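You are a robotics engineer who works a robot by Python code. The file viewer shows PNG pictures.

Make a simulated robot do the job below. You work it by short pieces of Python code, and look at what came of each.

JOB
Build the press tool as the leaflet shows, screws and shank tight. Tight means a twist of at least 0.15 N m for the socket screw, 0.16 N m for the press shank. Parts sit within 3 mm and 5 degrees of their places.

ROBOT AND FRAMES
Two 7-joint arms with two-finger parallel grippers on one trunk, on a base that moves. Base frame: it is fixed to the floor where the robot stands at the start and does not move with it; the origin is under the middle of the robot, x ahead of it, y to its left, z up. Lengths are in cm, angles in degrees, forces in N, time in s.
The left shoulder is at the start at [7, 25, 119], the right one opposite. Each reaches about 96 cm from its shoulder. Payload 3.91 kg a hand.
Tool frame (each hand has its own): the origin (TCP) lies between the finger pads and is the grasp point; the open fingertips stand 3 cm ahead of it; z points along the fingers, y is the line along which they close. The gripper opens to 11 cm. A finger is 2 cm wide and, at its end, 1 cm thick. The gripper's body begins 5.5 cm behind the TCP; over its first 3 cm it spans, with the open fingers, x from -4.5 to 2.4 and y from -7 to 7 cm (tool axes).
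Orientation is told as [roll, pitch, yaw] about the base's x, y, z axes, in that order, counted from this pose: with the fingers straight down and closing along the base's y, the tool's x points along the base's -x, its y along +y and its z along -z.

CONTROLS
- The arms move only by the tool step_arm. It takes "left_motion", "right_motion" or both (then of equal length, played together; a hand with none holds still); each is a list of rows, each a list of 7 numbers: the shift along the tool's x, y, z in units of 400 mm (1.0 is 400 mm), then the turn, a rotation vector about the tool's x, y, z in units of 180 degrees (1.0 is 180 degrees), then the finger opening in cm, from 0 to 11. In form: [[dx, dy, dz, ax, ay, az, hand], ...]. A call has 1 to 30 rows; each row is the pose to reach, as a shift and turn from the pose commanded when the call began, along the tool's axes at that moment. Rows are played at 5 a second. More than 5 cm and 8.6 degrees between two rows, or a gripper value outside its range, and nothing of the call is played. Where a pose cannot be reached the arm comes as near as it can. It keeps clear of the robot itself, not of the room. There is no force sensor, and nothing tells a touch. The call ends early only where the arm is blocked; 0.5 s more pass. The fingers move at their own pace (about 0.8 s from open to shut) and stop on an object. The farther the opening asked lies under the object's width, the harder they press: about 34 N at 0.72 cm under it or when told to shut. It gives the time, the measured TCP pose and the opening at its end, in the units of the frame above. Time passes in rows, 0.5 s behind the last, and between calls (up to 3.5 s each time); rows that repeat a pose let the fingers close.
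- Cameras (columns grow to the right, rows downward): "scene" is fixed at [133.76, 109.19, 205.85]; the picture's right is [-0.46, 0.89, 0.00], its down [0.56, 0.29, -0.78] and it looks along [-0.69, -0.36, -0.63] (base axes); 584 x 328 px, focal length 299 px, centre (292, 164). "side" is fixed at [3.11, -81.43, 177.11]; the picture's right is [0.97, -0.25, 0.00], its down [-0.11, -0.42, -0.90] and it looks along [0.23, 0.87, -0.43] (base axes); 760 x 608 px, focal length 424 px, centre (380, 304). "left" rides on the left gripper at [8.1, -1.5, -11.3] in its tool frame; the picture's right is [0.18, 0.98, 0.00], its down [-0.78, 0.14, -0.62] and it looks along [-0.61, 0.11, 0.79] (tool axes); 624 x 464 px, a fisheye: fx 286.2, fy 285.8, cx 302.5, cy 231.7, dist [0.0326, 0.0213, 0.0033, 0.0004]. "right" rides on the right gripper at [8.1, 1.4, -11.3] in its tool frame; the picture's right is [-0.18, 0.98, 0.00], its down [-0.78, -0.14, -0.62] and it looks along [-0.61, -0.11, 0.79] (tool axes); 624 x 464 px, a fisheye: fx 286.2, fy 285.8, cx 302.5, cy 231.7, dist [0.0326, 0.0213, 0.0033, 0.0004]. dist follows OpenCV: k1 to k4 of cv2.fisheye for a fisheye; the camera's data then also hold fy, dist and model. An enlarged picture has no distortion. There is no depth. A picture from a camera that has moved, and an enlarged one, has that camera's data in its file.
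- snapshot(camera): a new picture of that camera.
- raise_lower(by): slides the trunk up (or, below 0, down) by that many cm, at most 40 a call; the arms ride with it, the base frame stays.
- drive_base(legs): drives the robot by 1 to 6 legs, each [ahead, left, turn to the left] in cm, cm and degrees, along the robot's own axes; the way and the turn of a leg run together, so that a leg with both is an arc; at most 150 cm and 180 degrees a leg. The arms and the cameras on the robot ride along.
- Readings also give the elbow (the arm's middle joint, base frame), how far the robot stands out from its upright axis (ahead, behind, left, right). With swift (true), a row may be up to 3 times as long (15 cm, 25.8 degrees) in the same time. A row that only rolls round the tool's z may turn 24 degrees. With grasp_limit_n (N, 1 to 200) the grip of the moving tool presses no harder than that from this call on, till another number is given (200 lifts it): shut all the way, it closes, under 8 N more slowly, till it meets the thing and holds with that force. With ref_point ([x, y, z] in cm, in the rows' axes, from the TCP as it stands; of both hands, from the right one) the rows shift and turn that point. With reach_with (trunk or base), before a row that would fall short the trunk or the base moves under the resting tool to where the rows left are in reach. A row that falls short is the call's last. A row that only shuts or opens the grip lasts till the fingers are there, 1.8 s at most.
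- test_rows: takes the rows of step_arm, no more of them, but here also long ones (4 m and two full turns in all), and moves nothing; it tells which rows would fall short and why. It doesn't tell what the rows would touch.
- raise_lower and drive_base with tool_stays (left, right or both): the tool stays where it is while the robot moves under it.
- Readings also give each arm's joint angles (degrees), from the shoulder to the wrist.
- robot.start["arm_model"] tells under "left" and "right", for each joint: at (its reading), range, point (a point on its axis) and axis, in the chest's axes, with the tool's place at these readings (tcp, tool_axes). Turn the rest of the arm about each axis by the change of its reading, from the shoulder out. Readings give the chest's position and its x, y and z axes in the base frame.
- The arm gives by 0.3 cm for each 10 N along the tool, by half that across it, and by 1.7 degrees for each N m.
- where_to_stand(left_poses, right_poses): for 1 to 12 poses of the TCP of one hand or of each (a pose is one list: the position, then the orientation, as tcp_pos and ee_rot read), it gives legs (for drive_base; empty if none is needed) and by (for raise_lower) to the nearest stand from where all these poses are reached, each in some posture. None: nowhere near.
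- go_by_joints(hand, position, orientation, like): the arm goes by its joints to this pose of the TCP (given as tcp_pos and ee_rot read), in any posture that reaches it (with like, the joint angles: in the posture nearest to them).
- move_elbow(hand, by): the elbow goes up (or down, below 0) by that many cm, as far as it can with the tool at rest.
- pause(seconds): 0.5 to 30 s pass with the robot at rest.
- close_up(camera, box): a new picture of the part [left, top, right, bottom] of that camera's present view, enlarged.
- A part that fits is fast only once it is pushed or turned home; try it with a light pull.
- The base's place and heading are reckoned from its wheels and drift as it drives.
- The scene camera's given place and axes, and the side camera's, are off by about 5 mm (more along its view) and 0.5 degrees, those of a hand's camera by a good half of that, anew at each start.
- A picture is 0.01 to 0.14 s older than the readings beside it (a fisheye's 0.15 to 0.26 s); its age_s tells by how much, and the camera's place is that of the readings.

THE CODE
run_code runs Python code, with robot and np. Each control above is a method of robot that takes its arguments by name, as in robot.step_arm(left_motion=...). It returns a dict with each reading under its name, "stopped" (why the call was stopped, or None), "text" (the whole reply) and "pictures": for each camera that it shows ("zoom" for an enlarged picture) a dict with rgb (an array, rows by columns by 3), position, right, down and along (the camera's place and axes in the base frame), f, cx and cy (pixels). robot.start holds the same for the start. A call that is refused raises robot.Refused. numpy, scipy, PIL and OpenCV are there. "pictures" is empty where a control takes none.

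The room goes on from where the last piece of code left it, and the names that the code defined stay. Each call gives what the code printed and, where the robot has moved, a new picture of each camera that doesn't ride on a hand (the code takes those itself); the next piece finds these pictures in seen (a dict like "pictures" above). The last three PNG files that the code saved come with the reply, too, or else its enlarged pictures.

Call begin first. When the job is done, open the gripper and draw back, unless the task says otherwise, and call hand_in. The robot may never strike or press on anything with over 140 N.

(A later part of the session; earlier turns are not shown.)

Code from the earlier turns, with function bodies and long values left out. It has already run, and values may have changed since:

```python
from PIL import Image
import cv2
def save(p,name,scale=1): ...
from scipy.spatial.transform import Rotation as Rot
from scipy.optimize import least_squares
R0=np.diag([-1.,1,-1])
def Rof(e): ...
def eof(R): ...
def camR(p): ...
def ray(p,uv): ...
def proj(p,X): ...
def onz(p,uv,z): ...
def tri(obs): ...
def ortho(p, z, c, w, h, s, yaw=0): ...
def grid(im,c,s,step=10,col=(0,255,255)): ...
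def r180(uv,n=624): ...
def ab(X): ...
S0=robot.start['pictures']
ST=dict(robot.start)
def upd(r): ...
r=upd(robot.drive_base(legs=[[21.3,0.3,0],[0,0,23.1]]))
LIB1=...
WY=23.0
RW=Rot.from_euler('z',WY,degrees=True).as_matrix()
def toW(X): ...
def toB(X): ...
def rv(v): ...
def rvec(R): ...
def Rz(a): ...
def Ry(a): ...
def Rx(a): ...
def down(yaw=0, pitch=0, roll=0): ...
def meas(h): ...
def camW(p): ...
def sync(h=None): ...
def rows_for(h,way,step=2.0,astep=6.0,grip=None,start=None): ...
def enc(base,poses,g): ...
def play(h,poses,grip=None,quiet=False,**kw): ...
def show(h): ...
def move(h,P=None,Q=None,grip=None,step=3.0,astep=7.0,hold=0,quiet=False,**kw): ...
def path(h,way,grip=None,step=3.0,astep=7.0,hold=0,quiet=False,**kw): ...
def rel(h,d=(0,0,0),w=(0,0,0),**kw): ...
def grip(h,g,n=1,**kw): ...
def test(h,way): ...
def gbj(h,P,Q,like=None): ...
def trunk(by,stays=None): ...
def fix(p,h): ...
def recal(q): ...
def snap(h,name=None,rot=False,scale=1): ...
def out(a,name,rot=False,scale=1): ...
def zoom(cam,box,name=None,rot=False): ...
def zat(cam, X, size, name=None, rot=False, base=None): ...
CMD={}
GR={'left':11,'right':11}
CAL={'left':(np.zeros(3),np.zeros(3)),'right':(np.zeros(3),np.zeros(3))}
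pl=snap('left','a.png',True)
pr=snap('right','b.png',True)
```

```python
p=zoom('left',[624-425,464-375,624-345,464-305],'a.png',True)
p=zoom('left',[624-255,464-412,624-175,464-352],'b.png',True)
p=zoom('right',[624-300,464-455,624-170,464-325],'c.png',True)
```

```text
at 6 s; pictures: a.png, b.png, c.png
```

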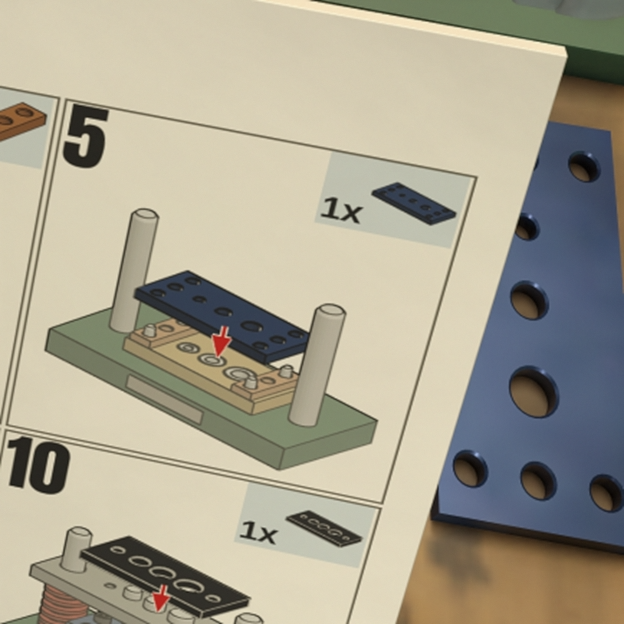

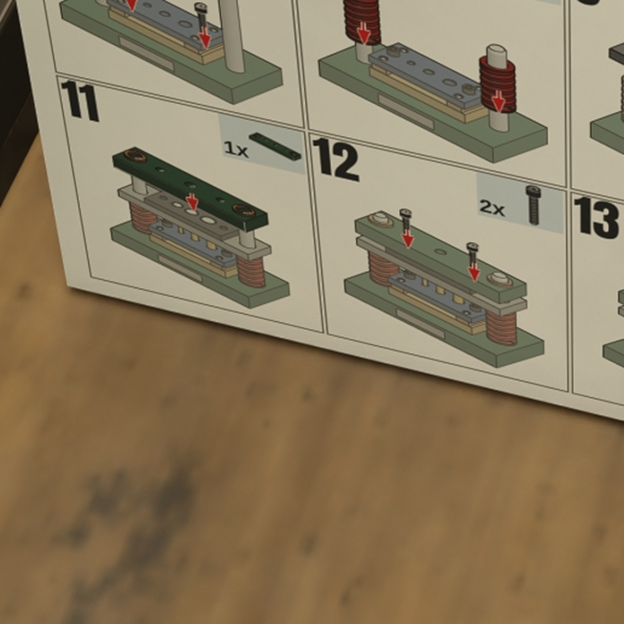

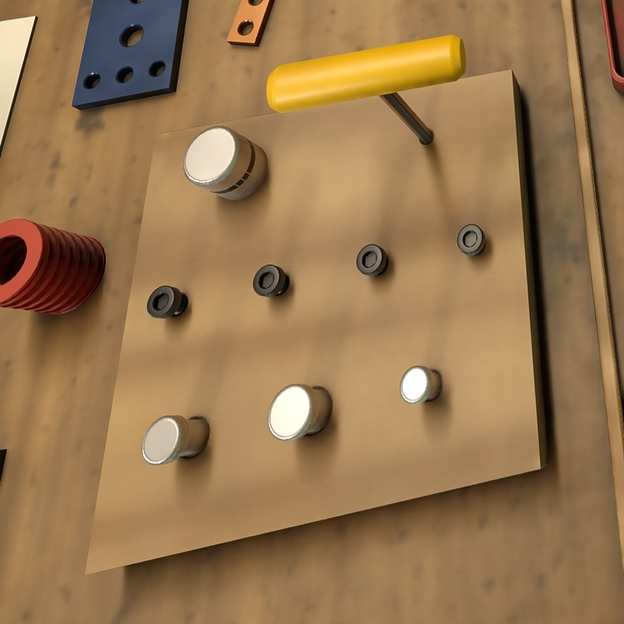

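```python
def u180(uv,W=624,H=464): return (W-1-uv[0],H-1-uv[1])
for uv,z in [((147,254),112.5),((422,305),112.5),((177,376),86.2),((378,426),86.2)]:
    print(onz(pl,u180(uv),z))
sc=camW(robot.start['pictures']['scene']); sd=camW(robot.start['pictures']['side'])
print(tri([(pl,u180((422,305))),(sc,(238.3,209.7)),(sd,(463,295))]))
print(tri([(pl,u180((147,254))),(sc,(336.5,214.5))]))
print(test('left',[((55,25,125),down(0))]))
print(test('left',[((55,25,125),down(0)),((59,25,92),down(0)),((59,25,92),down(90))]))
```

```text
[ 82.589  59.973 112.5  ]
[ 82.062  18.458 112.5  ]
[67.814 60.759 86.2  ]
[66.856 18.035 86.2  ]
(array([ 82.256,  18.644, 112.494]), [0.266810872219331, 0.7555156520301909, 0.6762196153251512])
(array([ 82.281,  59.906, 113.003]), [0.32294612136857903, 0.3229461213685586])
every row is in reach
every row is in reach
at 6 s; pictures: scene, side
```

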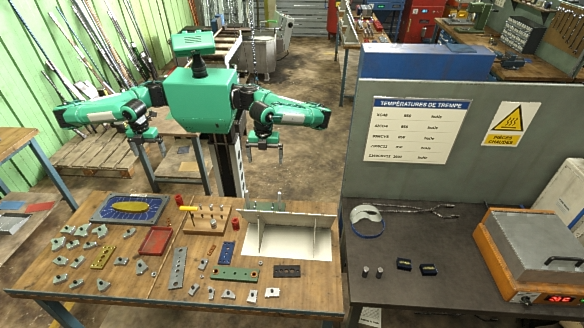

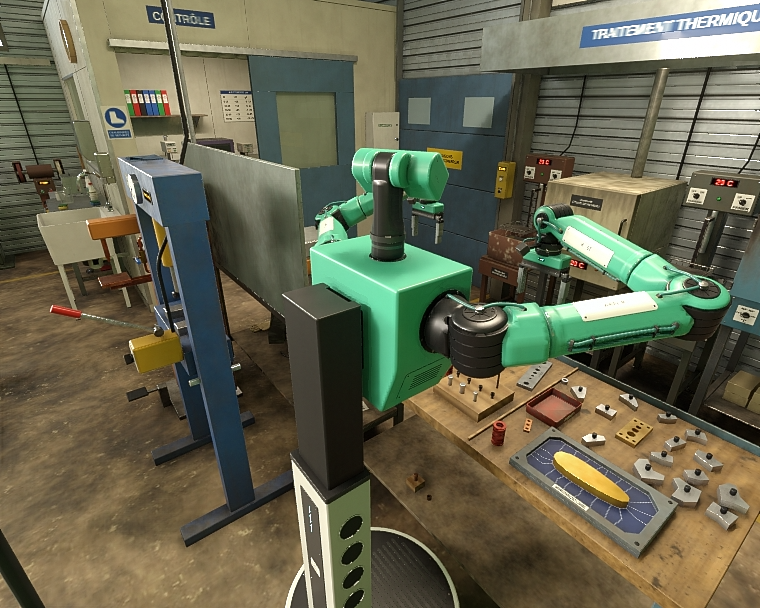

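```python
VL=[]
T=np.array([72.5,31,95.5])
def calview(h,T,L,size=190):
    b=snap(h); z=zat(h,T,size,base=b); z['cmd']=CMD[h]; z['J']=ST[h+'_joint angles']; z['chest']=(ST['chest position'],ST['chest axes']); L.append(z)
    P,Q=meas(h);Pc,Qc=CMD[h];C,Rc=z['raw']
    print('   cam in meas',Q.T@(C-P),'in cmd',Qc.T@(C-Pc))
move('left',(62,28,122),down(0)); calview('left',T,VL)
for P,Q in [((66,30,114),down(0)),((66,32,114),down(45)),((66,36,114),down(85)),((64,28,114),down(0,20)),((66,26,114),down(-45)),((66,24,114),down(-90)),((62,24,115),down(-135,-10)),((60,26,117),down(-175,-20))]:
    move('left',P,Q); calview('left',T,VL)
def sheet(L,name,n=4,s=312):
    ims=[cv2.resize(np.asarray(p['rgb'] if isinstance(p,dict) else p).astype(np.uint8),(s,s),interpolation=cv2.INTER_AREA) for p in L]
    while len(ims)%n: ims.append(np.zeros_like(ims[0]))
    out(np.vstack([np.hstack(ims[i:i+n]) for i in range(0,len(ims),n)]),name)
sheet(VL,'a.png',5,220)
```

```text
left P [ 61.83  27.92 122.04] err [-0.17 -0.08  0.04] rerr [-0.1  0.1 -0.4] grip 11.01 J [ 86  78 -78 130  95 -97  52] elb [ 37.  55. 137.] t 8.9
   cam in meas [  8.172  -1.468 -11.293] in cmd [  8.328  -1.472 -11.35 ]
left P [ 65.81  29.95 114.02] err [-0.19 -0.05  0.02] rerr [-0.2  0.2 -0.4] grip 11.01 J [ 78  76 -82 122  85 -88  46] elb [ 39.  55. 135.] t 10.2
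   cam in meas [  7.923  -1.491 -11.267] in cmd [  8.081  -1.451 -11.32 ]
left P [ 65.7   32.03 114.05] err [-0.3   0.03  0.05] rerr [ 0.   0.1 -0.1] grip 11.01 J [ 76  78 -80 121  85 -88  88] elb [ 37.  55. 135.] t 12.0
   cam in meas [  8.071  -1.523 -11.209] in cmd [  8.25   -1.295 -11.27 ]
left P [ 65.8   35.84 113.92] err [-0.2  -0.16 -0.08] rerr [-0.2 -0.2  0.1] grip 11.01 J [ 73  82 -78 118  85 -86 122] elb [ 34.  56. 136.] t 13.6
   cam in meas [  8.039  -1.339 -11.397] in cmd [  8.176  -1.132 -11.35 ]
left P [ 63.93  27.72 114.13] err [-0.07 -0.28  0.13] rerr [-0.3  0.2 -0.1] grip 11.01 J [  74   68  -79  115   98 -102   48] elb [ 43.  54. 133.] t 16.7
   cam in meas [  8.045  -1.405 -11.109] in cmd [  8.117  -1.611 -11.242]
left P [ 65.79  25.97 114.11] err [-0.21 -0.03  0.11] rerr [ 0.1 -0.1 -0.1] grip 11.01 J [ 72  71 -77 124  83 -90   8] elb [ 41.  54. 133.] t 18.7
   cam in meas [  8.057  -1.482 -11.333] in cmd [  8.189  -1.66  -11.44 ]
left P [ 65.59  23.88 114.06] err [-0.41 -0.12  0.06] rerr [-0.2 -0.1 -0.2] grip 11.01 J [ 72  69 -77 125  82 -90 -34] elb [ 43.  53. 133.] t 20.4
   cam in meas [  8.042  -1.27  -11.19 ] in cmd [  7.964  -1.667 -11.22 ]
left P [ 61.84  23.8  115.16] err [-0.16 -0.2   0.16] rerr [-0.1 -0.1 -0.2] grip 11.01 J [ 72  74 -76 127  94 -89 -82] elb [ 40.  54. 134.] t 22.4
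   cam in meas [  8.005  -1.553 -11.243] in cmd [  7.733  -1.505 -11.355]
left P [ 59.79  25.83 117.02] err [-0.21 -0.17  0.02] rerr [ 0.1  0.  -0. ] grip 11.01 J [  76   72  -78  124  103 -102 -122] elb [ 41.  54. 134.] t 24.6
   cam in meas [  8.158  -1.516 -11.267] in cmd [  7.938  -1.349 -11.211]
at 25 s; pictures: scene, side, a.png
```

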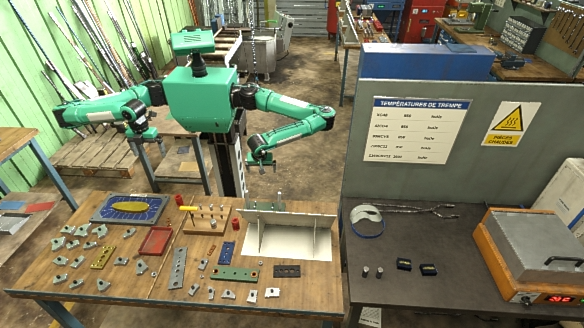

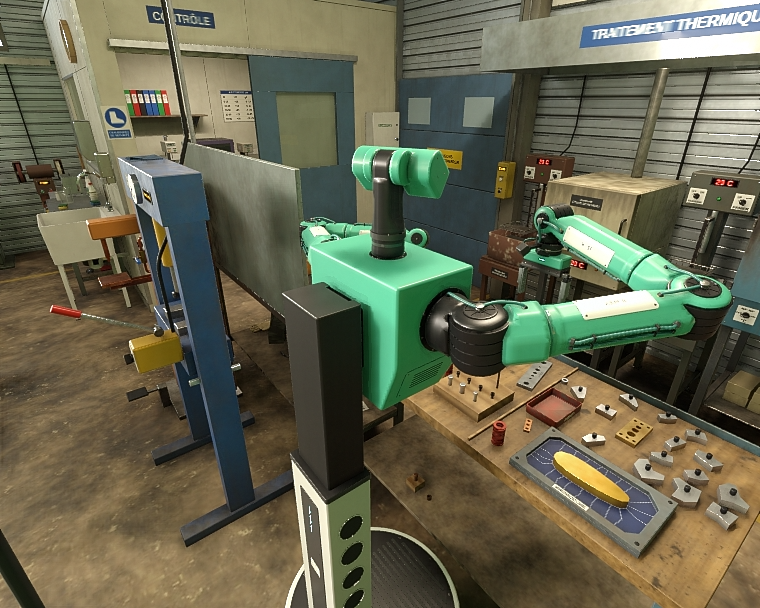

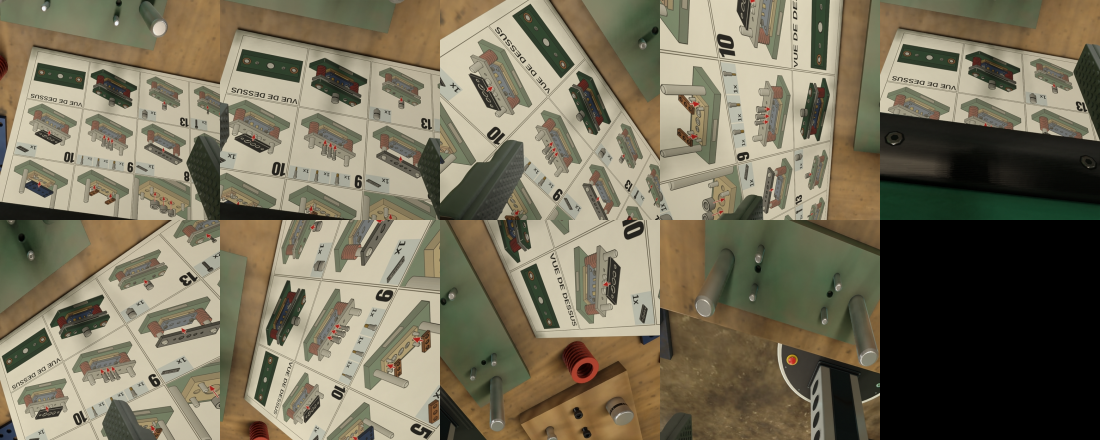

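```python
def rect(p,O,U,V,w,h,s):
    u,v=np.meshgrid(np.arange(int(w*s)),np.arange(int(h*s)))
    X=O+u.reshape(-1,1)/s*U+v.reshape(-1,1)/s*V
    uv=proj(p,X).reshape(u.shape+(2,)).astype(np.float32)
    return cv2.remap(np.asarray(p['rgb']).astype(np.uint8),uv[...,0],uv[...,1],cv2.INTER_CUBIC)
O=np.array([82.4,60,112.5]);U=np.array([-0.015,-1,0]);U/=np.linalg.norm(U);V=np.array([-15,0.2,-26.3]);V/=np.linalg.norm(V)
def tracks(L,O,U,V,w,h,s=25,ref=0,srch=30,half=14):
    G=[cv2.cvtColor(rect(p,O,U,V,w,h,s),cv2.COLOR_RGB2GRAY) for p in L]
    m=cv2.erode((G[ref]>0).astype(np.uint8),np.ones((2*half+5,2*half+5)))
    c=cv2.goodFeaturesToTrack(G[ref],400,0.03,14,mask=m).reshape(-1,2).astype(int)
    obs=[]
    for j,(x,y) in enumerate(c):
        if min(x,y)<half+srch or x>=G[0].shape[1]-half-srch or y>=G[0].shape[0]-half-srch: continue
        t=G[ref][y-half:y+half+1,x-half:x+half+1]; o=[]
        for i,g in enumerate(G):
            r=cv2.matchTemplate(g[y-half-srch:y+half+srch+1,x-half-srch:x+half+srch+1],t,cv2.TM_CCOEFF_NORMED)
            _,mx,_,(a,b)=cv2.minMaxLoc(r)
            if mx<0.88 or min(a,b)==0 or max(a,b)==2*srch: continue
            f=lambda l,c,r_:0.5*(l-r_)/(l-2*c+r_)
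            xx=x+a-srch+f(r[b,a-1],r[b,a],r[b,a+1]); yy=y+b-srch+f(r[b-1,a],r[b,a],r[b+1,a])
            o.append((i,proj(L[i],O+xx/s*U+yy/s*V)[0]))
        if len(o)>=3: obs.append(((x/s,y/s),o))
    return obs
LV=VL[:8]
obs=tracks(LV,O,U,V,42,30.3); print(len(obs),np.bincount([i for _,o in obs for i,_ in o]))
def free_poses(L,obs,O,U,V):
    # planar BA with free camera poses, weak prior
    n=len(L);m=len(obs)
    ii=np.array([i for _,o in obs for i,_ in o]);jj=np.array([j for j,(_,o) in enumerate(obs) for _ in o]);uv=np.array([u for _,o in obs for _,u in o])
    C0=np.array([p['position'] for p in L]);R_0=np.array([camR(p) for p in L]);f=np.array([p['f'] for p in L]);cc=np.array([[p['cx'],p['cy']] for p in L])
    def res(x):
        d=x[:6*n].reshape(n,6);q=x[6*n:].reshape(m,2);X=O+q[:,:1]*U+q[:,1:]*V
        Rr=R_0@Rot.from_rotvec(np.radians(d[:,3:])).as_matrix()
        c=np.einsum('ki,kij->kj',X[jj]-(C0+d[:,:3])[ii],Rr[ii])
        return np.r_[(c[:,:2]/c[:,2:]*f[ii,None]+cc[ii]-uv).ravel(),d.ravel()*0.3]
    from scipy.sparse import lil_matrix
    S=lil_matrix((2*len(ii)+6*n,6*n+2*m),dtype=int)
    for k,(i,j) in enumerate(zip(ii,jj)): S[2*k:2*k+2,6*i:6*i+6]=1;S[2*k:2*k+2,6*n+2*j:6*n+2*j+2]=1
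    for k in range(6*n): S[2*len(ii)+k,k]=1
    x0=np.r_[np.zeros(6*n),np.array([q for q,_ in obs]).ravel()]
    x=x0
    from scipy.optimize._numdiff import approx_derivative
    for it in range(12):
        r=res(x);J=approx_derivative(res,x,sparsity=S.tocsr(),abs_step=1e-5).toarray()
        w=1/np.sqrt(1+(r/(2 if it<4 else 0.4))**2); w[2*len(ii):]=1
        x=x-np.linalg.solve((J*w[:,None]).T@(J*w[:,None])+1e-6*np.eye(len(x)),J.T@(r*w*w))
    r=res(x)[:2*len(ii)]; print('median px',np.median(abs(r)))
    d=x[:6*n].reshape(n,6)
    return C0+d[:,:3],R_0@Rot.from_rotvec(np.radians(d[:,3:])).as_matrix()
Cs,Rs=free_poses(LV,obs,O,U,V)
def handeye(poses,Cs,Rs,x0=None,verbose=True):
    def res(x):
        o=[]
        for (P,Q),C,R in zip(poses,Cs,Rs):
            Cw=T+ (1+x[12])*(rv(x[9:12])@(C-T))+x[6:9]; Rw=rv(x[9:12])@R
            o+=list(P+Q@x[:3]-Cw)+list(rvec((Q@rv(x[3:6])).T@Rw)*0.5)
        return np.array(o)
    s=least_squares(res,np.zeros(13) if x0 is None else x0); r=s.fun.reshape(-1,6)*[1,1,1,2,2,2]
    if verbose: print(s.x); print(r.round(3))
    return s.x
x=handeye([(p['position'],camR(p)) for p in LV],Cs,Rs)
x0=np.zeros(13);x0[:3]=[8.1,-1.5,-11.3];x0[3:6]=rvec(LV[0]['tcp'][1].T@camR(LV[0]))
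x=handeye([p['tcp'] for p in LV],Cs,Rs,x0)
x=handeye([p['cmd'] for p in LV],Cs,Rs,x0)
```

```text
284 [284 239 236 242 144 255 219  76]
median px 0.05131377750541333
[ 0.099  0.092 -0.51  -0.06  -0.131 -0.404  0.003  0.12  -0.287 -0.098  0.253  0.319  0.022]
[[-0.039 -0.088 -0.004 -0.026  0.138 -0.119]
 [ 0.065 -0.031 -0.004  0.032  0.088 -0.256]
 [ 0.205  0.008  0.002 -0.247 -1.105  1.389]
 [-0.178  0.028  0.013 -0.086 -0.014  0.239]
 [-0.018 -0.018 -0.127 -0.127  0.043 -0.273]
 [-0.191  0.084  0.053  0.355 -0.04  -0.465]
 [ 0.138  0.048 -0.009 -0.017  0.601 -0.61 ]
 [ 0.016 -0.031  0.076  0.115  0.288  0.096]]
[  8.27   -1.378 -11.637 -31.449 -26.589  76.24   -0.023   0.131  -0.214  -0.083   0.242   0.349   0.018]
[[ 0.061 -0.068 -0.006 -0.06   0.09  -0.216]
 [-0.066  0.021 -0.02   0.083  0.174 -0.175]
 [ 0.155  0.083  0.046 -0.139 -1.199  1.336]
 [-0.079  0.026 -0.133 -0.125  0.02   0.229]
 [ 0.006 -0.064  0.012 -0.072  0.093 -0.188]
 [-0.157  0.09  -0.027  0.28   0.017 -0.431]
 [-0.031  0.027  0.05  -0.023  0.637 -0.632]
 [ 0.111 -0.114  0.079  0.055  0.169  0.077]]
[  8.245  -1.373 -12.101 -31.407 -26.483  76.203   0.244   0.345   0.051   0.056   0.251   0.593   0.022]
[[ 0.024 -0.08  -0.011 -0.045 -0.023 -0.025]
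 [-0.109 -0.083  0.007  0.214 -0.001 -0.033]
 [ 0.205  0.006  0.073 -0.254 -1.012  1.382]
 [-0.129  0.07  -0.002 -0.122  0.04  -0.111]
 [-0.036  0.083 -0.097  0.08  -0.027 -0.315]
 [-0.136  0.028 -0.06   0.26   0.205 -0.385]
 [ 0.136 -0.031  0.095 -0.188  0.659 -0.587]
 [ 0.045  0.007 -0.005  0.055  0.159  0.073]]
at 25 s; pictures: none, as the robot has not moved
```

```python
def wait(t=0.8): upd(robot.pause(seconds=t))
VL=[]
for P,Q in [((66,24,114),down(-110,10)),((66,24,114),down(-90)),((66,26,114),down(-45)),((66,24,112),down(-45,-12)),((66,30,114),down(0)),((62,28,122),down(0)),((68,30,111),down(0,-15)),((66,32,114),down(45)),((66,32,118),down(45,10)),((66,35,114),down(85)),((66,35,113),down(100,10))]:
    move('left',P,Q,quiet=True); wait(1.0); show('left'); calview('left',T,VL)
obs=tracks(VL,O,U,V,42,30.3,ref=5); print(len(obs),np.bincount([i for _,o in obs for i,_ in o]))
Cs,Rs=free_poses(VL,obs,O,U,V)
x=handeye([(p['position'],camR(p)) for p in VL],Cs,Rs)
x=handeye([p['tcp'] for p in VL],Cs,Rs,x0)
x=handeye([p['cmd'] for p in VL],Cs,Rs,x0)
```

```text
left P [ 65.81  23.88 113.97] err [-0.19 -0.12 -0.03] rerr [-0.1  0.3 -0.4] grip 11.01 J [ 73  66 -79 127  74 -97 -49] elb [ 45.  52. 133.] t 28.4
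   cam in meas [  8.104  -1.465 -11.189] in cmd [  7.977  -1.518 -11.164]
left P [ 65.8   23.9  113.99] err [-0.2  -0.1  -0.01] rerr [ 0.  -0.2 -0. ] grip 11.01 J [ 71  69 -76 125  82 -91 -34] elb [ 43.  54. 133.] t 30.7
   cam in meas [  8.123  -1.412 -11.205] in cmd [  8.023  -1.652 -11.19 ]
left P [ 65.68  25.84 113.99] err [-0.32 -0.16 -0.01] rerr [-0.2  0.2  0. ] grip 11.01 J [ 71  71 -76 124  83 -90   7] elb [ 41.  54. 133.] t 33.4
   cam in meas [  8.153  -1.422 -11.273] in cmd [  8.269  -1.703 -11.27 ]
left P [ 65.81  24.08 112.06] err [-0.19  0.08  0.06] rerr [0.1 0.  0.1] grip 11.01 J [ 66  75 -75 128  78 -75   8] elb [ 39.  54. 133.] t 35.2
   cam in meas [  8.081  -1.543 -11.19 ] in cmd [  8.233  -1.658 -11.299]
left P [ 65.86  29.77 113.86] err [-0.14 -0.23 -0.14] rerr [-0.3 -0.2 -0.2] grip 11.01 J [ 68  76 -72 122  83 -89  46] elb [ 38.  55. 134.] t 37.9
   cam in meas [  8.162  -1.428 -11.341] in cmd [  8.347  -1.566 -11.18 ]
left P [ 61.73  27.83 121.88] err [-0.27 -0.17 -0.12] rerr [-0.2 -0.2 -0.2] grip 11.01 J [ 82  78 -73 130  94 -98  52] elb [ 37.  56. 136.] t 40.4
   cam in meas [  8.096  -1.458 -11.343] in cmd [  8.408  -1.558 -11.2  ]
left P [ 67.93  29.9  111.04] err [-0.07 -0.1   0.04] rerr [-0.3  0.2 -0.3] grip 11.01 J [ 69  79 -79 126  70 -74  49] elb [ 36.  56. 134.] t 42.9
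   cam in meas [  8.072  -1.563 -11.196] in cmd [  8.091  -1.564 -11.289]
left P [ 65.72  31.93 114.21] err [-0.28 -0.07  0.21] rerr [ 0.1  0.1 -0.3] grip 11.01 J [ 70  78 -74 121  84 -89  88] elb [ 37.  55. 134.] t 45.7
   cam in meas [  8.024  -1.445 -11.113] in cmd [  8.28   -1.275 -11.32 ]
left P [ 65.72  31.84 118.1 ] err [-0.28 -0.16  0.1 ] rerr [-0.1 -0.1 -0.3] grip 11.01 J [ 72  77 -71 116  97 -95  84] elb [ 37.  55. 135.] t 47.4
   cam in meas [  8.042  -1.529 -11.201] in cmd [  8.373  -1.388 -11.247]
left P [ 65.9   34.83 114.03] err [-0.1  -0.17  0.03] rerr [-0.3 -0.2  0. ] grip 11.01 J [ 68  81 -72 119  85 -88 123] elb [ 35.  56. 135.] t 50.1
   cam in meas [  8.013  -1.251 -11.244] in cmd [  8.131  -1.125 -11.32 ]
left P [ 65.91  34.99 112.92] err [-0.09 -0.01 -0.08] rerr [ 0.   0.  -0.3] grip 11.01 J [ 65  84 -72 117  92 -78 132] elb [ 33.  56. 135.] t 52.1
   cam in meas [  8.161  -1.345 -11.335] in cmd [  8.15   -1.223 -11.256]
313 [243 230 253 225 242 313 209 257 270 251 240]
median px 0.03989535001750255
[ 0.142  0.024 -0.327 -0.079 -0.079 -0.437 -0.098  0.093 -0.336 -0.136  0.325  0.322  0.018]
[[ 0.049  0.001 -0.053 -0.087 -0.079 -0.021]
 [ 0.078  0.028 -0.029  0.027  0.066  0.036]
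 [-0.126  0.041  0.02   0.064 -0.087 -0.058]
 [-0.055 -0.02  -0.064 -0.053  0.141  0.031]
 [ 0.043 -0.073 -0.021 -0.09  -0.04   0.022]
 [-0.002 -0.035  0.035 -0.008 -0.079  0.024]
 [ 0.044 -0.051  0.058  0.084 -0.004  0.065]
 [-0.011  0.089  0.019 -0.019  0.055  0.019]
 [ 0.054  0.052 -0.052  0.039 -0.003  0.016]
 [-0.051 -0.011  0.02   0.055 -0.013 -0.051]
 [-0.023 -0.022  0.065 -0.013  0.043 -0.081]]
[  8.275  -1.314 -11.344 -31.456 -26.643  76.383  -0.062   0.053  -0.417  -0.135   0.294   0.091   0.015]
[[ 0.056 -0.012 -0.009  0.038  0.047  0.034]
 [ 0.026 -0.014  0.003  0.018 -0.011 -0.048]
 [-0.119 -0.031 -0.014 -0.079 -0.021 -0.063]
 [-0.002  0.021 -0.019  0.01  -0.027  0.068]
 [ 0.086 -0.092 -0.123 -0.015 -0.025  0.014]
 [-0.022 -0.045 -0.045  0.047 -0.06  -0.003]
 [ 0.026  0.064  0.092 -0.051  0.064  0.017]
 [-0.086  0.053  0.145  0.035  0.011 -0.026]
 [-0.083  0.083  0.005 -0.018  0.083 -0.025]
 [ 0.096 -0.079  0.012  0.017 -0.055  0.053]
 [ 0.022  0.053 -0.047 -0.003 -0.005 -0.022]]
[  8.279  -1.327 -11.088 -31.404 -26.66   76.349   0.115   0.195  -0.657  -0.05    0.323   0.28    0.014]
[[-0.05   0.056  0.05  -0.073 -0.249  0.109]
 [ 0.057  0.019  0.02   0.046  0.277 -0.033]
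 [-0.055  0.025 -0.009  0.022 -0.068 -0.311]
 [ 0.022 -0.118 -0.092  0.127  0.348  0.042]
 [ 0.055 -0.018  0.043 -0.167 -0.197 -0.075]
 [ 0.06   0.014  0.11  -0.123 -0.154 -0.032]
 [-0.081 -0.007  0.015  0.191 -0.067 -0.017]
 [ 0.     0.036 -0.052 -0.059  0.103  0.218]
 [-0.002  0.103 -0.079 -0.08   0.044  0.096]
 [ 0.033 -0.058 -0.054  0.235 -0.007 -0.122]
 [-0.039 -0.053  0.047 -0.12  -0.031  0.124]]
at 52 s; pictures: scene, side, 108_zoom.png, 112_zoom.png, 116_zoom.png
```

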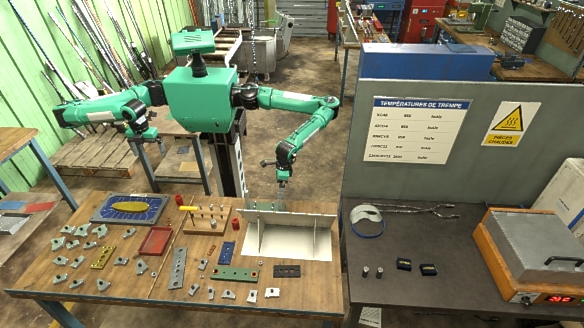

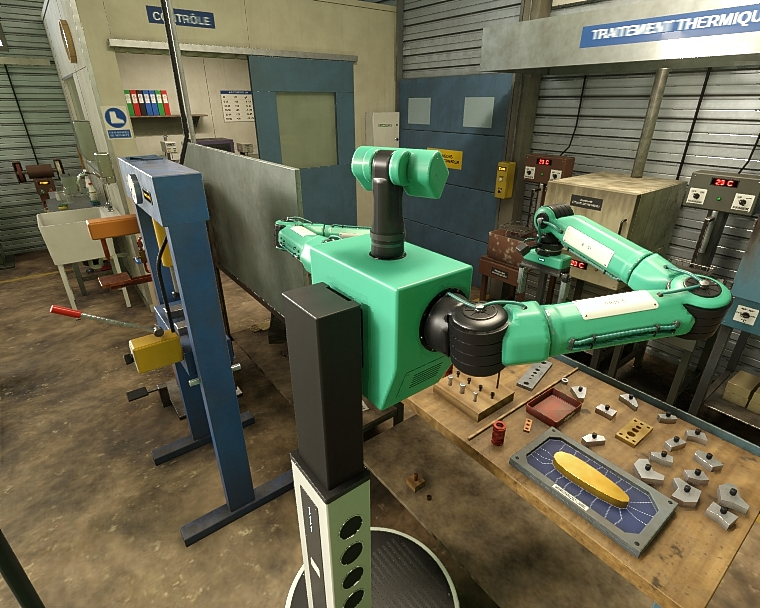

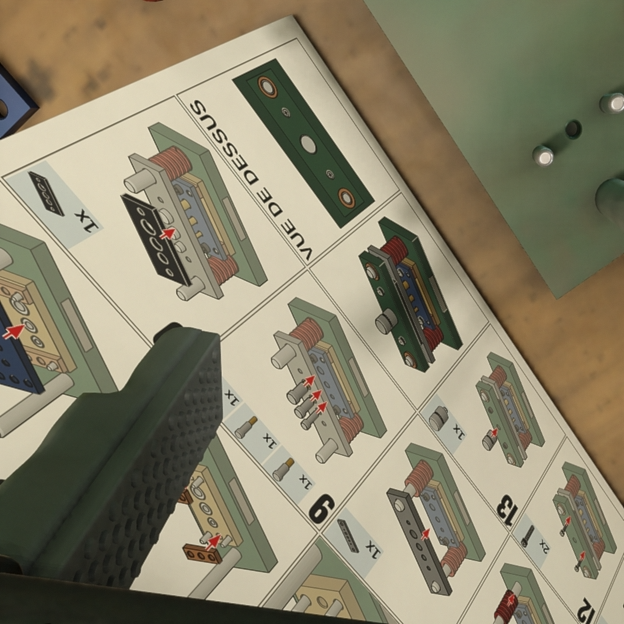

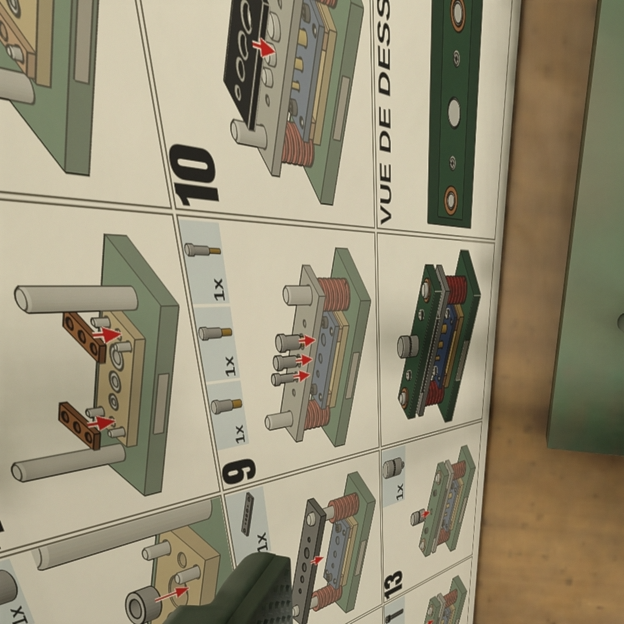

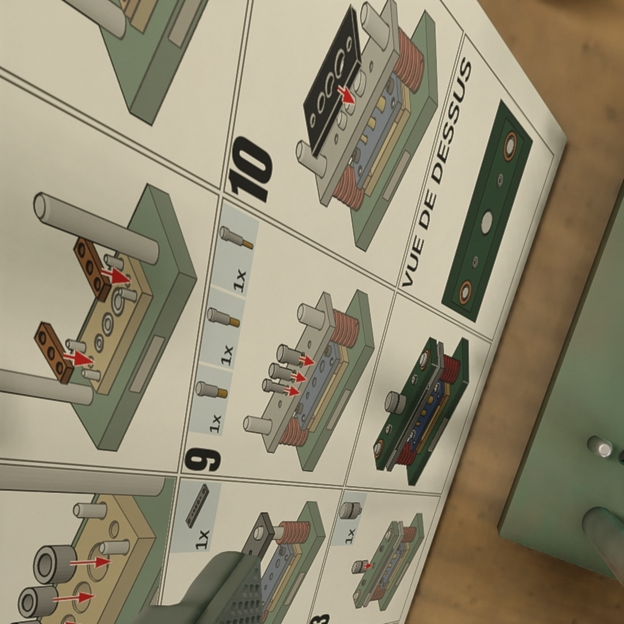

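```python
def tiny(): out(np.zeros((8,8,3)),'a.png')
CMD['left']=(CMD['left'][0]+[-0.2,-0.12,0],rv([-0.1,0.02,-0.2])@CMD['left'][1])
for P,Q in [((66,30,114),down(0)),((72,32,118),down(0,30)),((66,34,110),down(0,-30)),((68,38,114),down(0,-10,25)),((68,24,114),down(0,-10,-25)),((70,44,122),down(0,0,0)),((66,14,116),down(0,0,0))]:
    move('left',P,Q,quiet=True); wait(1.0); show('left'); calview('left',T,VL)
move('left',(59,27,112),down(-90))
print(test('right',[((56,0,118),down(45,-10)),((54,6,110),down(45,-20))]))
sheet(VL[-7:],'a.png',4,200)
```

```text
left P [ 65.92  29.87 113.92] err [-0.08 -0.13 -0.08] rerr [ 0.  -0.   0.3] grip 11.01 J [ 70  76 -75 122  84 -89  46] elb [ 38.  55. 134.] t 56.3
   cam in meas [  7.882  -1.363 -11.31 ] in cmd [  7.955  -1.538 -11.23 ]
left P [ 71.93  32.07 117.96] err [-0.07  0.07 -0.04] rerr [-0.2 -0.   0.2] grip 11.01 J [  80   60  -81   92  102 -115   37] elb [ 49.  50. 134.] t 58.8
   cam in meas [  7.935  -1.431 -11.291] in cmd [  7.976  -1.328 -11.226]
left P [ 66.12  34.08 110.12] err [0.12 0.08 0.12] rerr [-0.   0.3  0.2] grip 11.01 J [ 69  90 -89 131  51 -55  54] elb [ 29.  57. 137.] t 62.0
   cam in meas [  8.16   -1.462 -11.136] in cmd [  7.93   -1.424 -11.218]
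left P [ 67.92  37.98 113.84] err [-0.08 -0.02 -0.16] rerr [ 0.  -0.2  0.1] grip 11.01 J [ 73  89 -83 109 109 -64  12] elb [ 30.  57. 137.] t 64.3
   cam in meas [  7.921  -1.544 -11.301] in cmd [  8.072  -1.505 -11.131]
left P [ 68.11  23.79 113.8 ] err [ 0.11 -0.21 -0.2 ] rerr [-0.2 -0.   0.3] grip 11.01 J [  78   58  -88  127   62 -107   69] elb [ 49.  50. 133.] t 67.5
   cam in meas [  8.165  -1.264 -11.175] in cmd [  8.061  -1.557 -11.089]
left P [ 70.11  44.05 121.86] err [ 0.11  0.05 -0.14] rerr [ 0.  -0.   0.2] grip 11.01 J [ 81  82 -75 104  90 -96  23] elb [ 35.  56. 137.] t 70.6
   cam in meas [  8.178  -1.489 -11.25 ] in cmd [  8.059  -1.472 -11.11 ]
left P [ 65.9   13.88 115.92] err [-0.1  -0.12 -0.08] rerr [-0.  -0.   0.2] grip 11.01 J [ 79  55 -82 126  84 -93  71] elb [ 51.  48. 134.] t 74.3
   cam in meas [  8.228  -1.478 -11.45 ] in cmd [  8.319  -1.624 -11.37 ]
left P [ 59.01  26.95 112.04] err [ 0.01 -0.05  0.04] rerr [-0.1  0.  -0.1] grip 11.01 J [ 75  80 -86 134  80 -83 -35] elb [ 35.  56. 136.] t 77.4
every row is in reach
at 77 s; pictures: scene, side, a.png
```

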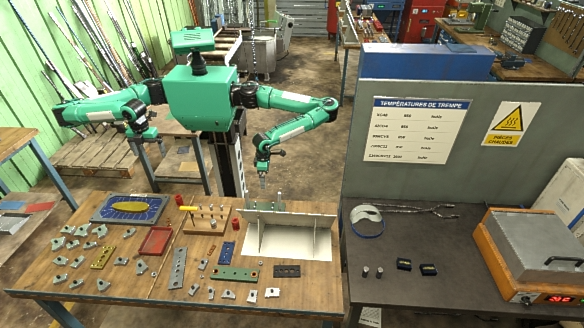

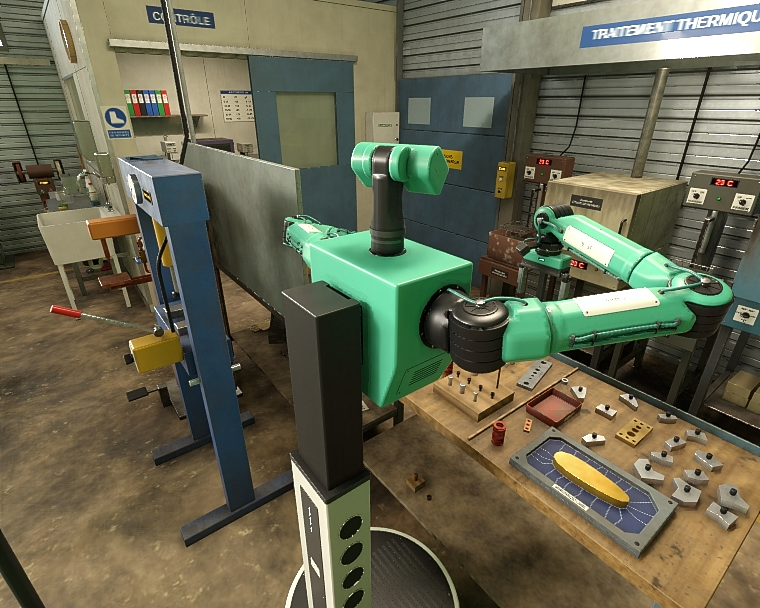

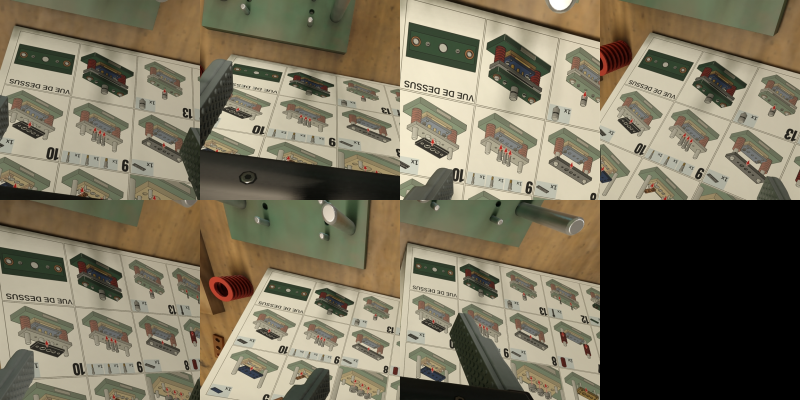

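```python
VR=[]
T=np.array([72.5,27,95.5])
for P,Q in [((60,-4,120),down(45,-10)),((56,6,110),down(45,-25)),((64,8,112),down(90,-20)),((68,8,114),down(125,-10)),((62,8,114),down(0,-10)),((66,8,116),down(-30,0)),((64,8,110),down(20,-15,20)),((64,8,112),down(70,-15,-20))]:
    move('right',P,Q,quiet=True); wait(1.0); show('right'); calview('right',T,VR,150)
move('right',(52,6,112),down(50,-45)); wait(1); calview('right',T,VR,150)
sheet(VR,'a.png',5,180)
pr=snap('right','b.png',True)
pg=zat('right',(59,29,118),260,'c.png',True,base=pr)
```

```text
right P [ 59.71  -4.19 119.89] err [-0.29 -0.19 -0.11] rerr [0.1 0.3 0.2] grip 11.0 J [  87   16  -86  123 -100   89 -119] elb [ 65. -43. 136.] t 81.1
   cam in meas [  8.082   1.342 -11.22 ] in cmd [  8.422   1.335 -11.192]
right P [ 55.72   5.8  110.01] err [-0.28 -0.2   0.01] rerr [-0.1  0.3 -0. ] grip 11.0 J [  78    3  -99  120 -130   81 -104] elb [ 66. -34. 129.] t 83.7
   cam in meas [  8.17    1.246 -11.249] in cmd [  8.414   1.289 -11.449]
right P [ 63.9    7.86 111.89] err [-0.1  -0.14 -0.11] rerr [0.1 0.2 0.2] grip 11.0 J [  85    6  -97  103 -100   64 -172] elb [ 66. -36. 134.] t 86.7
   cam in meas [  8.282   1.354 -11.321] in cmd [  8.476   1.394 -11.258]
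right P [ 63.96   7.85 112.06] err [-4.04 -0.15 -1.94] rerr [  9.5   3.  -33.8] grip 11.0 J [  91    5 -103  103  -95   58 -172] elb [ 67. -35. 138.] t 88.9
   cam in meas [  8.165   1.47  -11.158] in cmd [ 5.383 11.021 -6.829]
right P [ 58.84  11.14 112.65] err [-3.16  3.14 -1.35] rerr [  9.3   3.  -33.7] grip 11.0 J [  89   -8  -99  101 -102   81  -35] elb [ 66. -26. 137.] t 94.4
   cam in meas [  7.953   1.5   -11.082] in cmd [  8.642   8.129 -10.856]
right P [ 62.3    8.57 114.26] err [-3.7   0.57 -1.74] rerr [  9.3   3.1 -33.8] grip 11.0 J [ 85   0 -93 100 -97  79 -16] elb [ 67. -32. 134.] t 96.9
   cam in meas [  8.019   1.526 -11.013] in cmd [  8.268   2.7   -10.45 ]
right P [ 60.66  10.67 108.41] err [-3.34  2.67 -1.59] rerr [  9.2   3.1 -33.9] grip 11.0 J [  88  -16 -105   88  -96   90  -57] elb [ 65. -20. 136.] t 99.9
   cam in meas [  7.966   1.383 -11.233] in cmd [  6.16    8.473 -12.85 ]
right P [ 60.61  10.47 110.26] err [-3.39  2.47 -1.74] rerr [  9.3   2.8 -34.1] grip 11.0 J [  84    7 -102  108 -110   46 -111] elb [ 66. -36. 134.] t 103.4
   cam in meas [  8.178   1.409 -11.412] in cmd [ 8.707  9.795 -4.911]
right P [ 50.95  14.52 111.19] err [-1.05  8.52 -0.81] rerr [  8.5   6.6 -29.9] grip 11.0 J [  80  -18 -108  115 -149   95  -58] elb [ 63. -19. 131.] t 105.3
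   cam in meas [  8.176   1.394 -11.091] in cmd [ 2.584 14.126 -4.974]
at 106 s; pictures: scene, side, a.png, b.png, c.png
```

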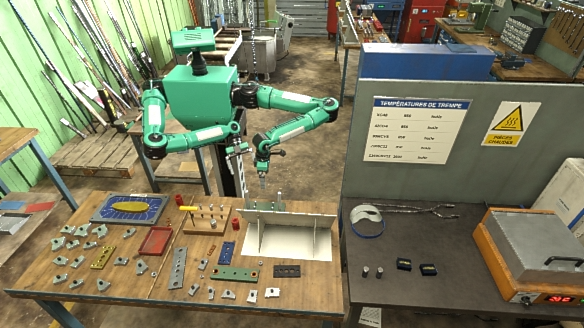

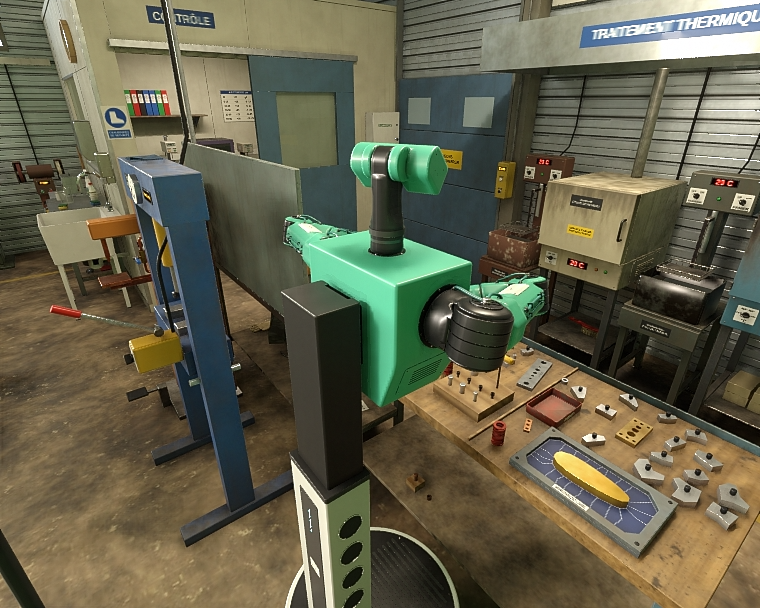

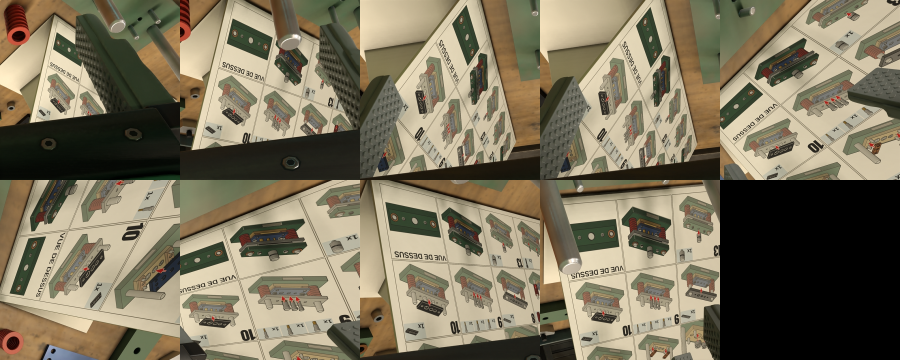

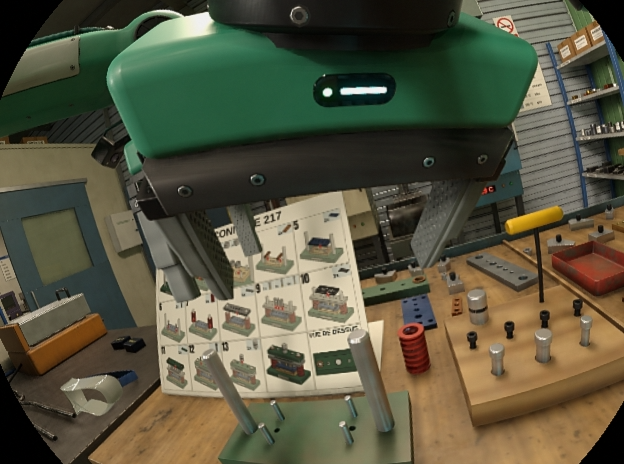

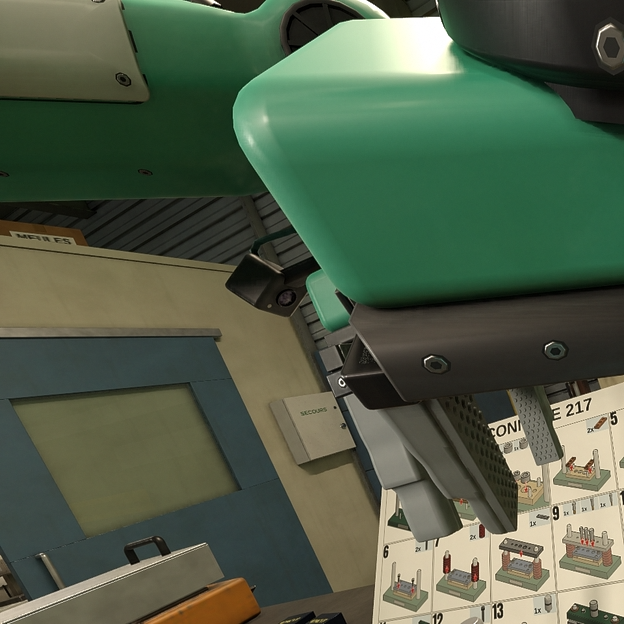

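```python
LIB2=r'''
def play(h,poses,grip=None,quiet=False,tol=(0.7,2.5),check=True,**kw):
    g=GR[h] if grip is None else grip
    i=0
    while i<len(poses):
        n=0
        while n<30 and i+n<len(poses) and (n==0 or np.linalg.norm(rvec(CMD[h][1].T@poses[i+n][1]))<172): n+=1
        ch=poses[i:i+n]; rows=enc(CMD[h],ch,g)
        if check and np.abs(np.array(rows)[:,:6]).max()>1e-6:
            t=robot.test_rows(**{h+'_motion':rows})['text']
            if not t.startswith('every row is in reach'): raise RuntimeError('test: '+t)
        r=upd(robot.step_arm(**{h+'_motion':rows},**kw)); ST['last']=r; GR[h]=g
        CMD[h]=ch[-1]; i+=n
        P,Q=meas(h); first=r['text'].split('\n')[0]
        if r.get('stopped') or 'short' in r['text']:
            print(r['text'][:500]); show(h); sync(h); raise RuntimeError('stopped')
        if np.linalg.norm(P-CMD[h][0])>tol[0] or np.linalg.norm(rvec(Q.T@CMD[h][1]))>tol[1]:
            show(h); raise RuntimeError('off its aim')
    if not quiet: show(h)
def wait(t=0.8): upd(robot.pause(seconds=t))
def tiny(): out(np.zeros((8,8,3)),'a.png')
'''
exec(LIB2); open('lib2.py','w').write(LIB2)
sync('right')
ALL=VL+VR
obs=tracks(ALL,O,U,V,42,30.3,ref=5,srch=34); print(len(obs),np.bincount([i for _,o in obs for i,_ in o]))
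Cs,Rs=free_poses(ALL,obs,O,U,V)
M0={}
for h in ('left','right'):
    L=[p for p in ALL if p['cam']==h]
    t=np.mean([p['tcp'][1].T@(p['raw'][0]-p['tcp'][0]) for p in L],0)
    Rm=Rot.from_matrix([p['tcp'][1].T@p['raw'][1] for p in L]).mean().as_matrix()
    M0[h]=(t,Rm); print(h,t,rvec(Rm))
def fuse(p):
    h=p['cam'];C,Rc=p['raw'];P,Q=p['tcp']
    Q2=Rot.from_matrix([Q,Rc@M0[h][1].T]).mean().as_matrix()
    return (P+C-Q2@M0[h][0])/2,Q2
def res(x):
    o=[]
    for p,C,R in zip(ALL,Cs,Rs):
        P,Q=fuse(p); k=7 if p['cam']=='left' else 13; t,Rm=M0[p['cam']]
        Cw=T+(1+x[6])*(rv(x[3:6])@(C-T))+x[:3]; Rw=rv(x[3:6])@R
        o+=list((P+Q@(t+x[k:k+3])-Cw)/0.045)+list(rvec((Q@Rm@rv(x[k+3:k+6])).T@Rw)/0.05)
    return np.r_[o,x[7:]/0.3]
s=least_squares(res,np.zeros(19)); xs=s.x; print(xs); print(np.sqrt(np.diag(np.linalg.inv(s.jac.T@s.jac))))
r=s.fun[:-12].reshape(-1,6); print(r.std(0)*[.045,.045,.045,.05,.05,.05], abs(r).max(1).round(1))
```

```text
339 [249 227 250 223 245 339 209 254 269 251 242 241 233 201 247 278 303 269  77 164  79 183 158 104 143 250 247]
median px 0.04656146631427305
left [  8.083  -1.439 -11.252] [-31.582 -26.375  76.59 ]
right [  8.11    1.403 -11.198] [-27.691 -33.05   96.166]
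[-0.022  0.157 -0.314 -0.119  0.286  0.016  0.017  0.221  0.125 -0.346 -0.07  -0.224 -0.237  0.225  0.404 -0.321 -0.215  0.222 -0.128]
[0.015 0.015 0.033 0.012 0.013 0.028 0.001 0.014 0.014 0.041 0.015 0.022 0.025 0.022 0.02  0.042 0.019 0.028 0.024]
[0.047 0.041 0.044 0.03  0.029 0.036] [0.8 1.1 3.  1.  1.9 1.2 1.8 1.9 1.9 1.1 0.8 1.1 1.6 1.4 1.4 2.1 0.9 1.6 1.3 0.6 1.6 0.9 1.1 0.5 0.8 1.4 1.6]
at 106 s; pictures: none, as the robot has not moved
```

```python
MT={}
for h,k in (('left',7),('right',13)): MT[h]=(M0[h][0]+xs[k:k+3],M0[h][1]@rv(xs[k+3:k+6]))
sim=lambda X: T+(1+xs[6])*((X-T)@rv(xs[3:6]).T)+xs[:3]
LO=sim(O);LU=rv(xs[3:6])@U;LVv=rv(xs[3:6])@V; LVv-=LU*(LU@LVv); LVv/=np.linalg.norm(LVv)
LIB3=r'''
def setpose(p,C,R):
    q=dict(p);q['position']=np.array(C);q['right'],q['down'],q['along']=R.T; return q
REF={}
def fix(p,h):
    q=camW(p); q['cam']=h
    if h in ('left','right'):
        Rc=camR(q);U_,_,Vt=np.linalg.svd(Rc)
        q['raw']=(q['position'].copy(),U_@Vt); q['tcp']=meas(h)
        if h in REF and np.allclose(REF[h][0],q['raw'][0]) and REF[h][3]==ST['clock']: C,R=REF[h][1:3]
        else:
            P,Q=fuse(q); C,R=P+Q@MT[h][0],Q@MT[h][1]
        q=setpose(q,C,R)
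    return q
def tcp_of(p):
    t,Rm=MT[p['cam']]; Q=camR(p)@Rm.T; return p['position']-Q@t,Q
def leafobs(p,srch=22,half=13):
    g=cv2.cvtColor(rect(p,LO,LU,LVv,43,31,LS),cv2.COLOR_RGB2GRAY); g=np.pad(g,60); X=[];uv=[]
    for x,y in LPTS:
        w=g[y+60-half-srch:y+60+half+srch+1,x+60-half-srch:x+60+half+srch+1]
        if w[half+srch,half+srch]==0: continue
        r=cv2.matchTemplate(w,LREF[y-half:y+half+1,x-half:x+half+1],cv2.TM_CCOEFF_NORMED)
        _,mx,_,(a,b)=cv2.minMaxLoc(r)
        if mx<0.85 or min(a,b)==0 or max(a,b)==2*srch: continue
        f=lambda l,c,r_:0.5*(l-r_)/(l-2*c+r_)
        xx=x+a-srch+f(r[b,a-1],r[b,a],r[b,a+1]); yy=y+b-srch+f(r[b-1,a],r[b,a],r[b+1,a])
        X.append(LO+x/LS*LU+y/LS*LVv); uv.append(proj(p,LO+xx/LS*LU+yy/LS*LVv)[0])
    return np.array(X),np.array(uv)
def locate(p,verbose=True):
    C0,R_0=p['position'],camR(p); q=p
    for it in range(2):
        X,uv=leafobs(q,22 if it==0 else 4)
        if len(X)<12:
            print('locate: only',len(X),'marks'); return p
        def res(x): return np.r_[(proj(setpose(p,C0+x[:3],R_0@rv(x[3:])),X)-uv).ravel(),x*2]
        s=least_squares(res,np.zeros(6),loss='cauchy',f_scale=2.0 if it==0 else 0.3)
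        q=setpose(p,C0+s.x[:3],R_0@rv(s.x[3:]))
    if verbose: print(' located',p['cam'],len(X),'marks, px',np.median(abs(s.fun[:-6])).round(2),'shift',s.x.round(2))
    return q
def look(h,name=None,rot=True,verbose=True,pause=0.8):
    if pause: wait(pause)
    REF.pop(h,None); b=snap(h)
    X=LO+LPTS[:,:1]/LS*LU+LPTS[:,1:]/LS*LVv; uv=proj(b,X)
    ok=(uv[:,0]>10)&(uv[:,0]<614)&(uv[:,1]>5)&(uv[:,1]<(255))
    ok|=((uv[:,0]>5)&(uv[:,0]<70)|(uv[:,0]>540)&(uv[:,0]<619))&(uv[:,1]>5)&(uv[:,1]<400)
    if ok.sum()>=12:
        c=uv[ok]; d=np.abs(c[:,None]-c[None]).max(2); m=c[(d<100).sum(1).argmax()]; c=c[np.abs(c-m).max(1)<110]
        m=(c.min(0)+c.max(0))/2; s=max(55,np.abs(c-m).max()+8)
        z=locate(zoom(h,[max(0,m[0]-s),max(0,m[1]-s),min(624,m[0]+s),min(464,m[1]+s)]),verbose)
        REF[h]=(z['raw'][0],z['position'],camR(z),ST['clock']); b=setpose(b,z['position'],camR(z))
    else: print('leaflet not in view')
    if name: out(b['rgb'],name,rot)
    return b
'''
exec(LIB3); open('lib3.py','w').write(LIB3)
LS=25
ALLc=[setpose(p,sim(C),rv(xs[3:6])@R) for p,C,R in zip(ALL,Cs,Rs)]
Gs=np.array([cv2.cvtColor(rect(p,LO,LU,LVv,43,31,LS),cv2.COLOR_RGB2GRAY) for p in ALLc]).astype(float)
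Gs[Gs==0]=np.nan
import warnings; warnings.simplefilter('ignore')
LREF=np.nan_to_num(np.nanmedian(Gs,0)).astype(np.uint8)
m=np.zeros_like(LREF); m[20:-35,20:-25]=1; m&=cv2.erode((np.sum(~np.isnan(Gs),0)>=1).astype(np.uint8),np.ones((31,31)))
LPTS=cv2.goodFeaturesToTrack(LREF,450,0.03,14,mask=m).reshape(-1,2).astype(int)
im=cv2.cvtColor(LREF,cv2.COLOR_GRAY2RGB)
for x,y in LPTS: cv2.circle(im,(int(x),int(y)),2,(255,0,0),-1)
out(im,'a.png',scale=0.7)
bl=look('left','b.png'); br=look('right',pause=0)
print(LO,LU,LVv)
```

```text
located left 255 marks, px 0.03 shift [-0.08  0.02  0.01 -0.    0.15 -0.  ]
 located right 300 marks, px 0.02 shift [-0.11  0.06 -0.06 -0.05  0.02  0.03]
[ 82.624  60.759 112.357] [-0.015 -1.     0.002] [-0.5    0.005 -0.866]
at 107 s; pictures: scene, side, a.png, b.png
```

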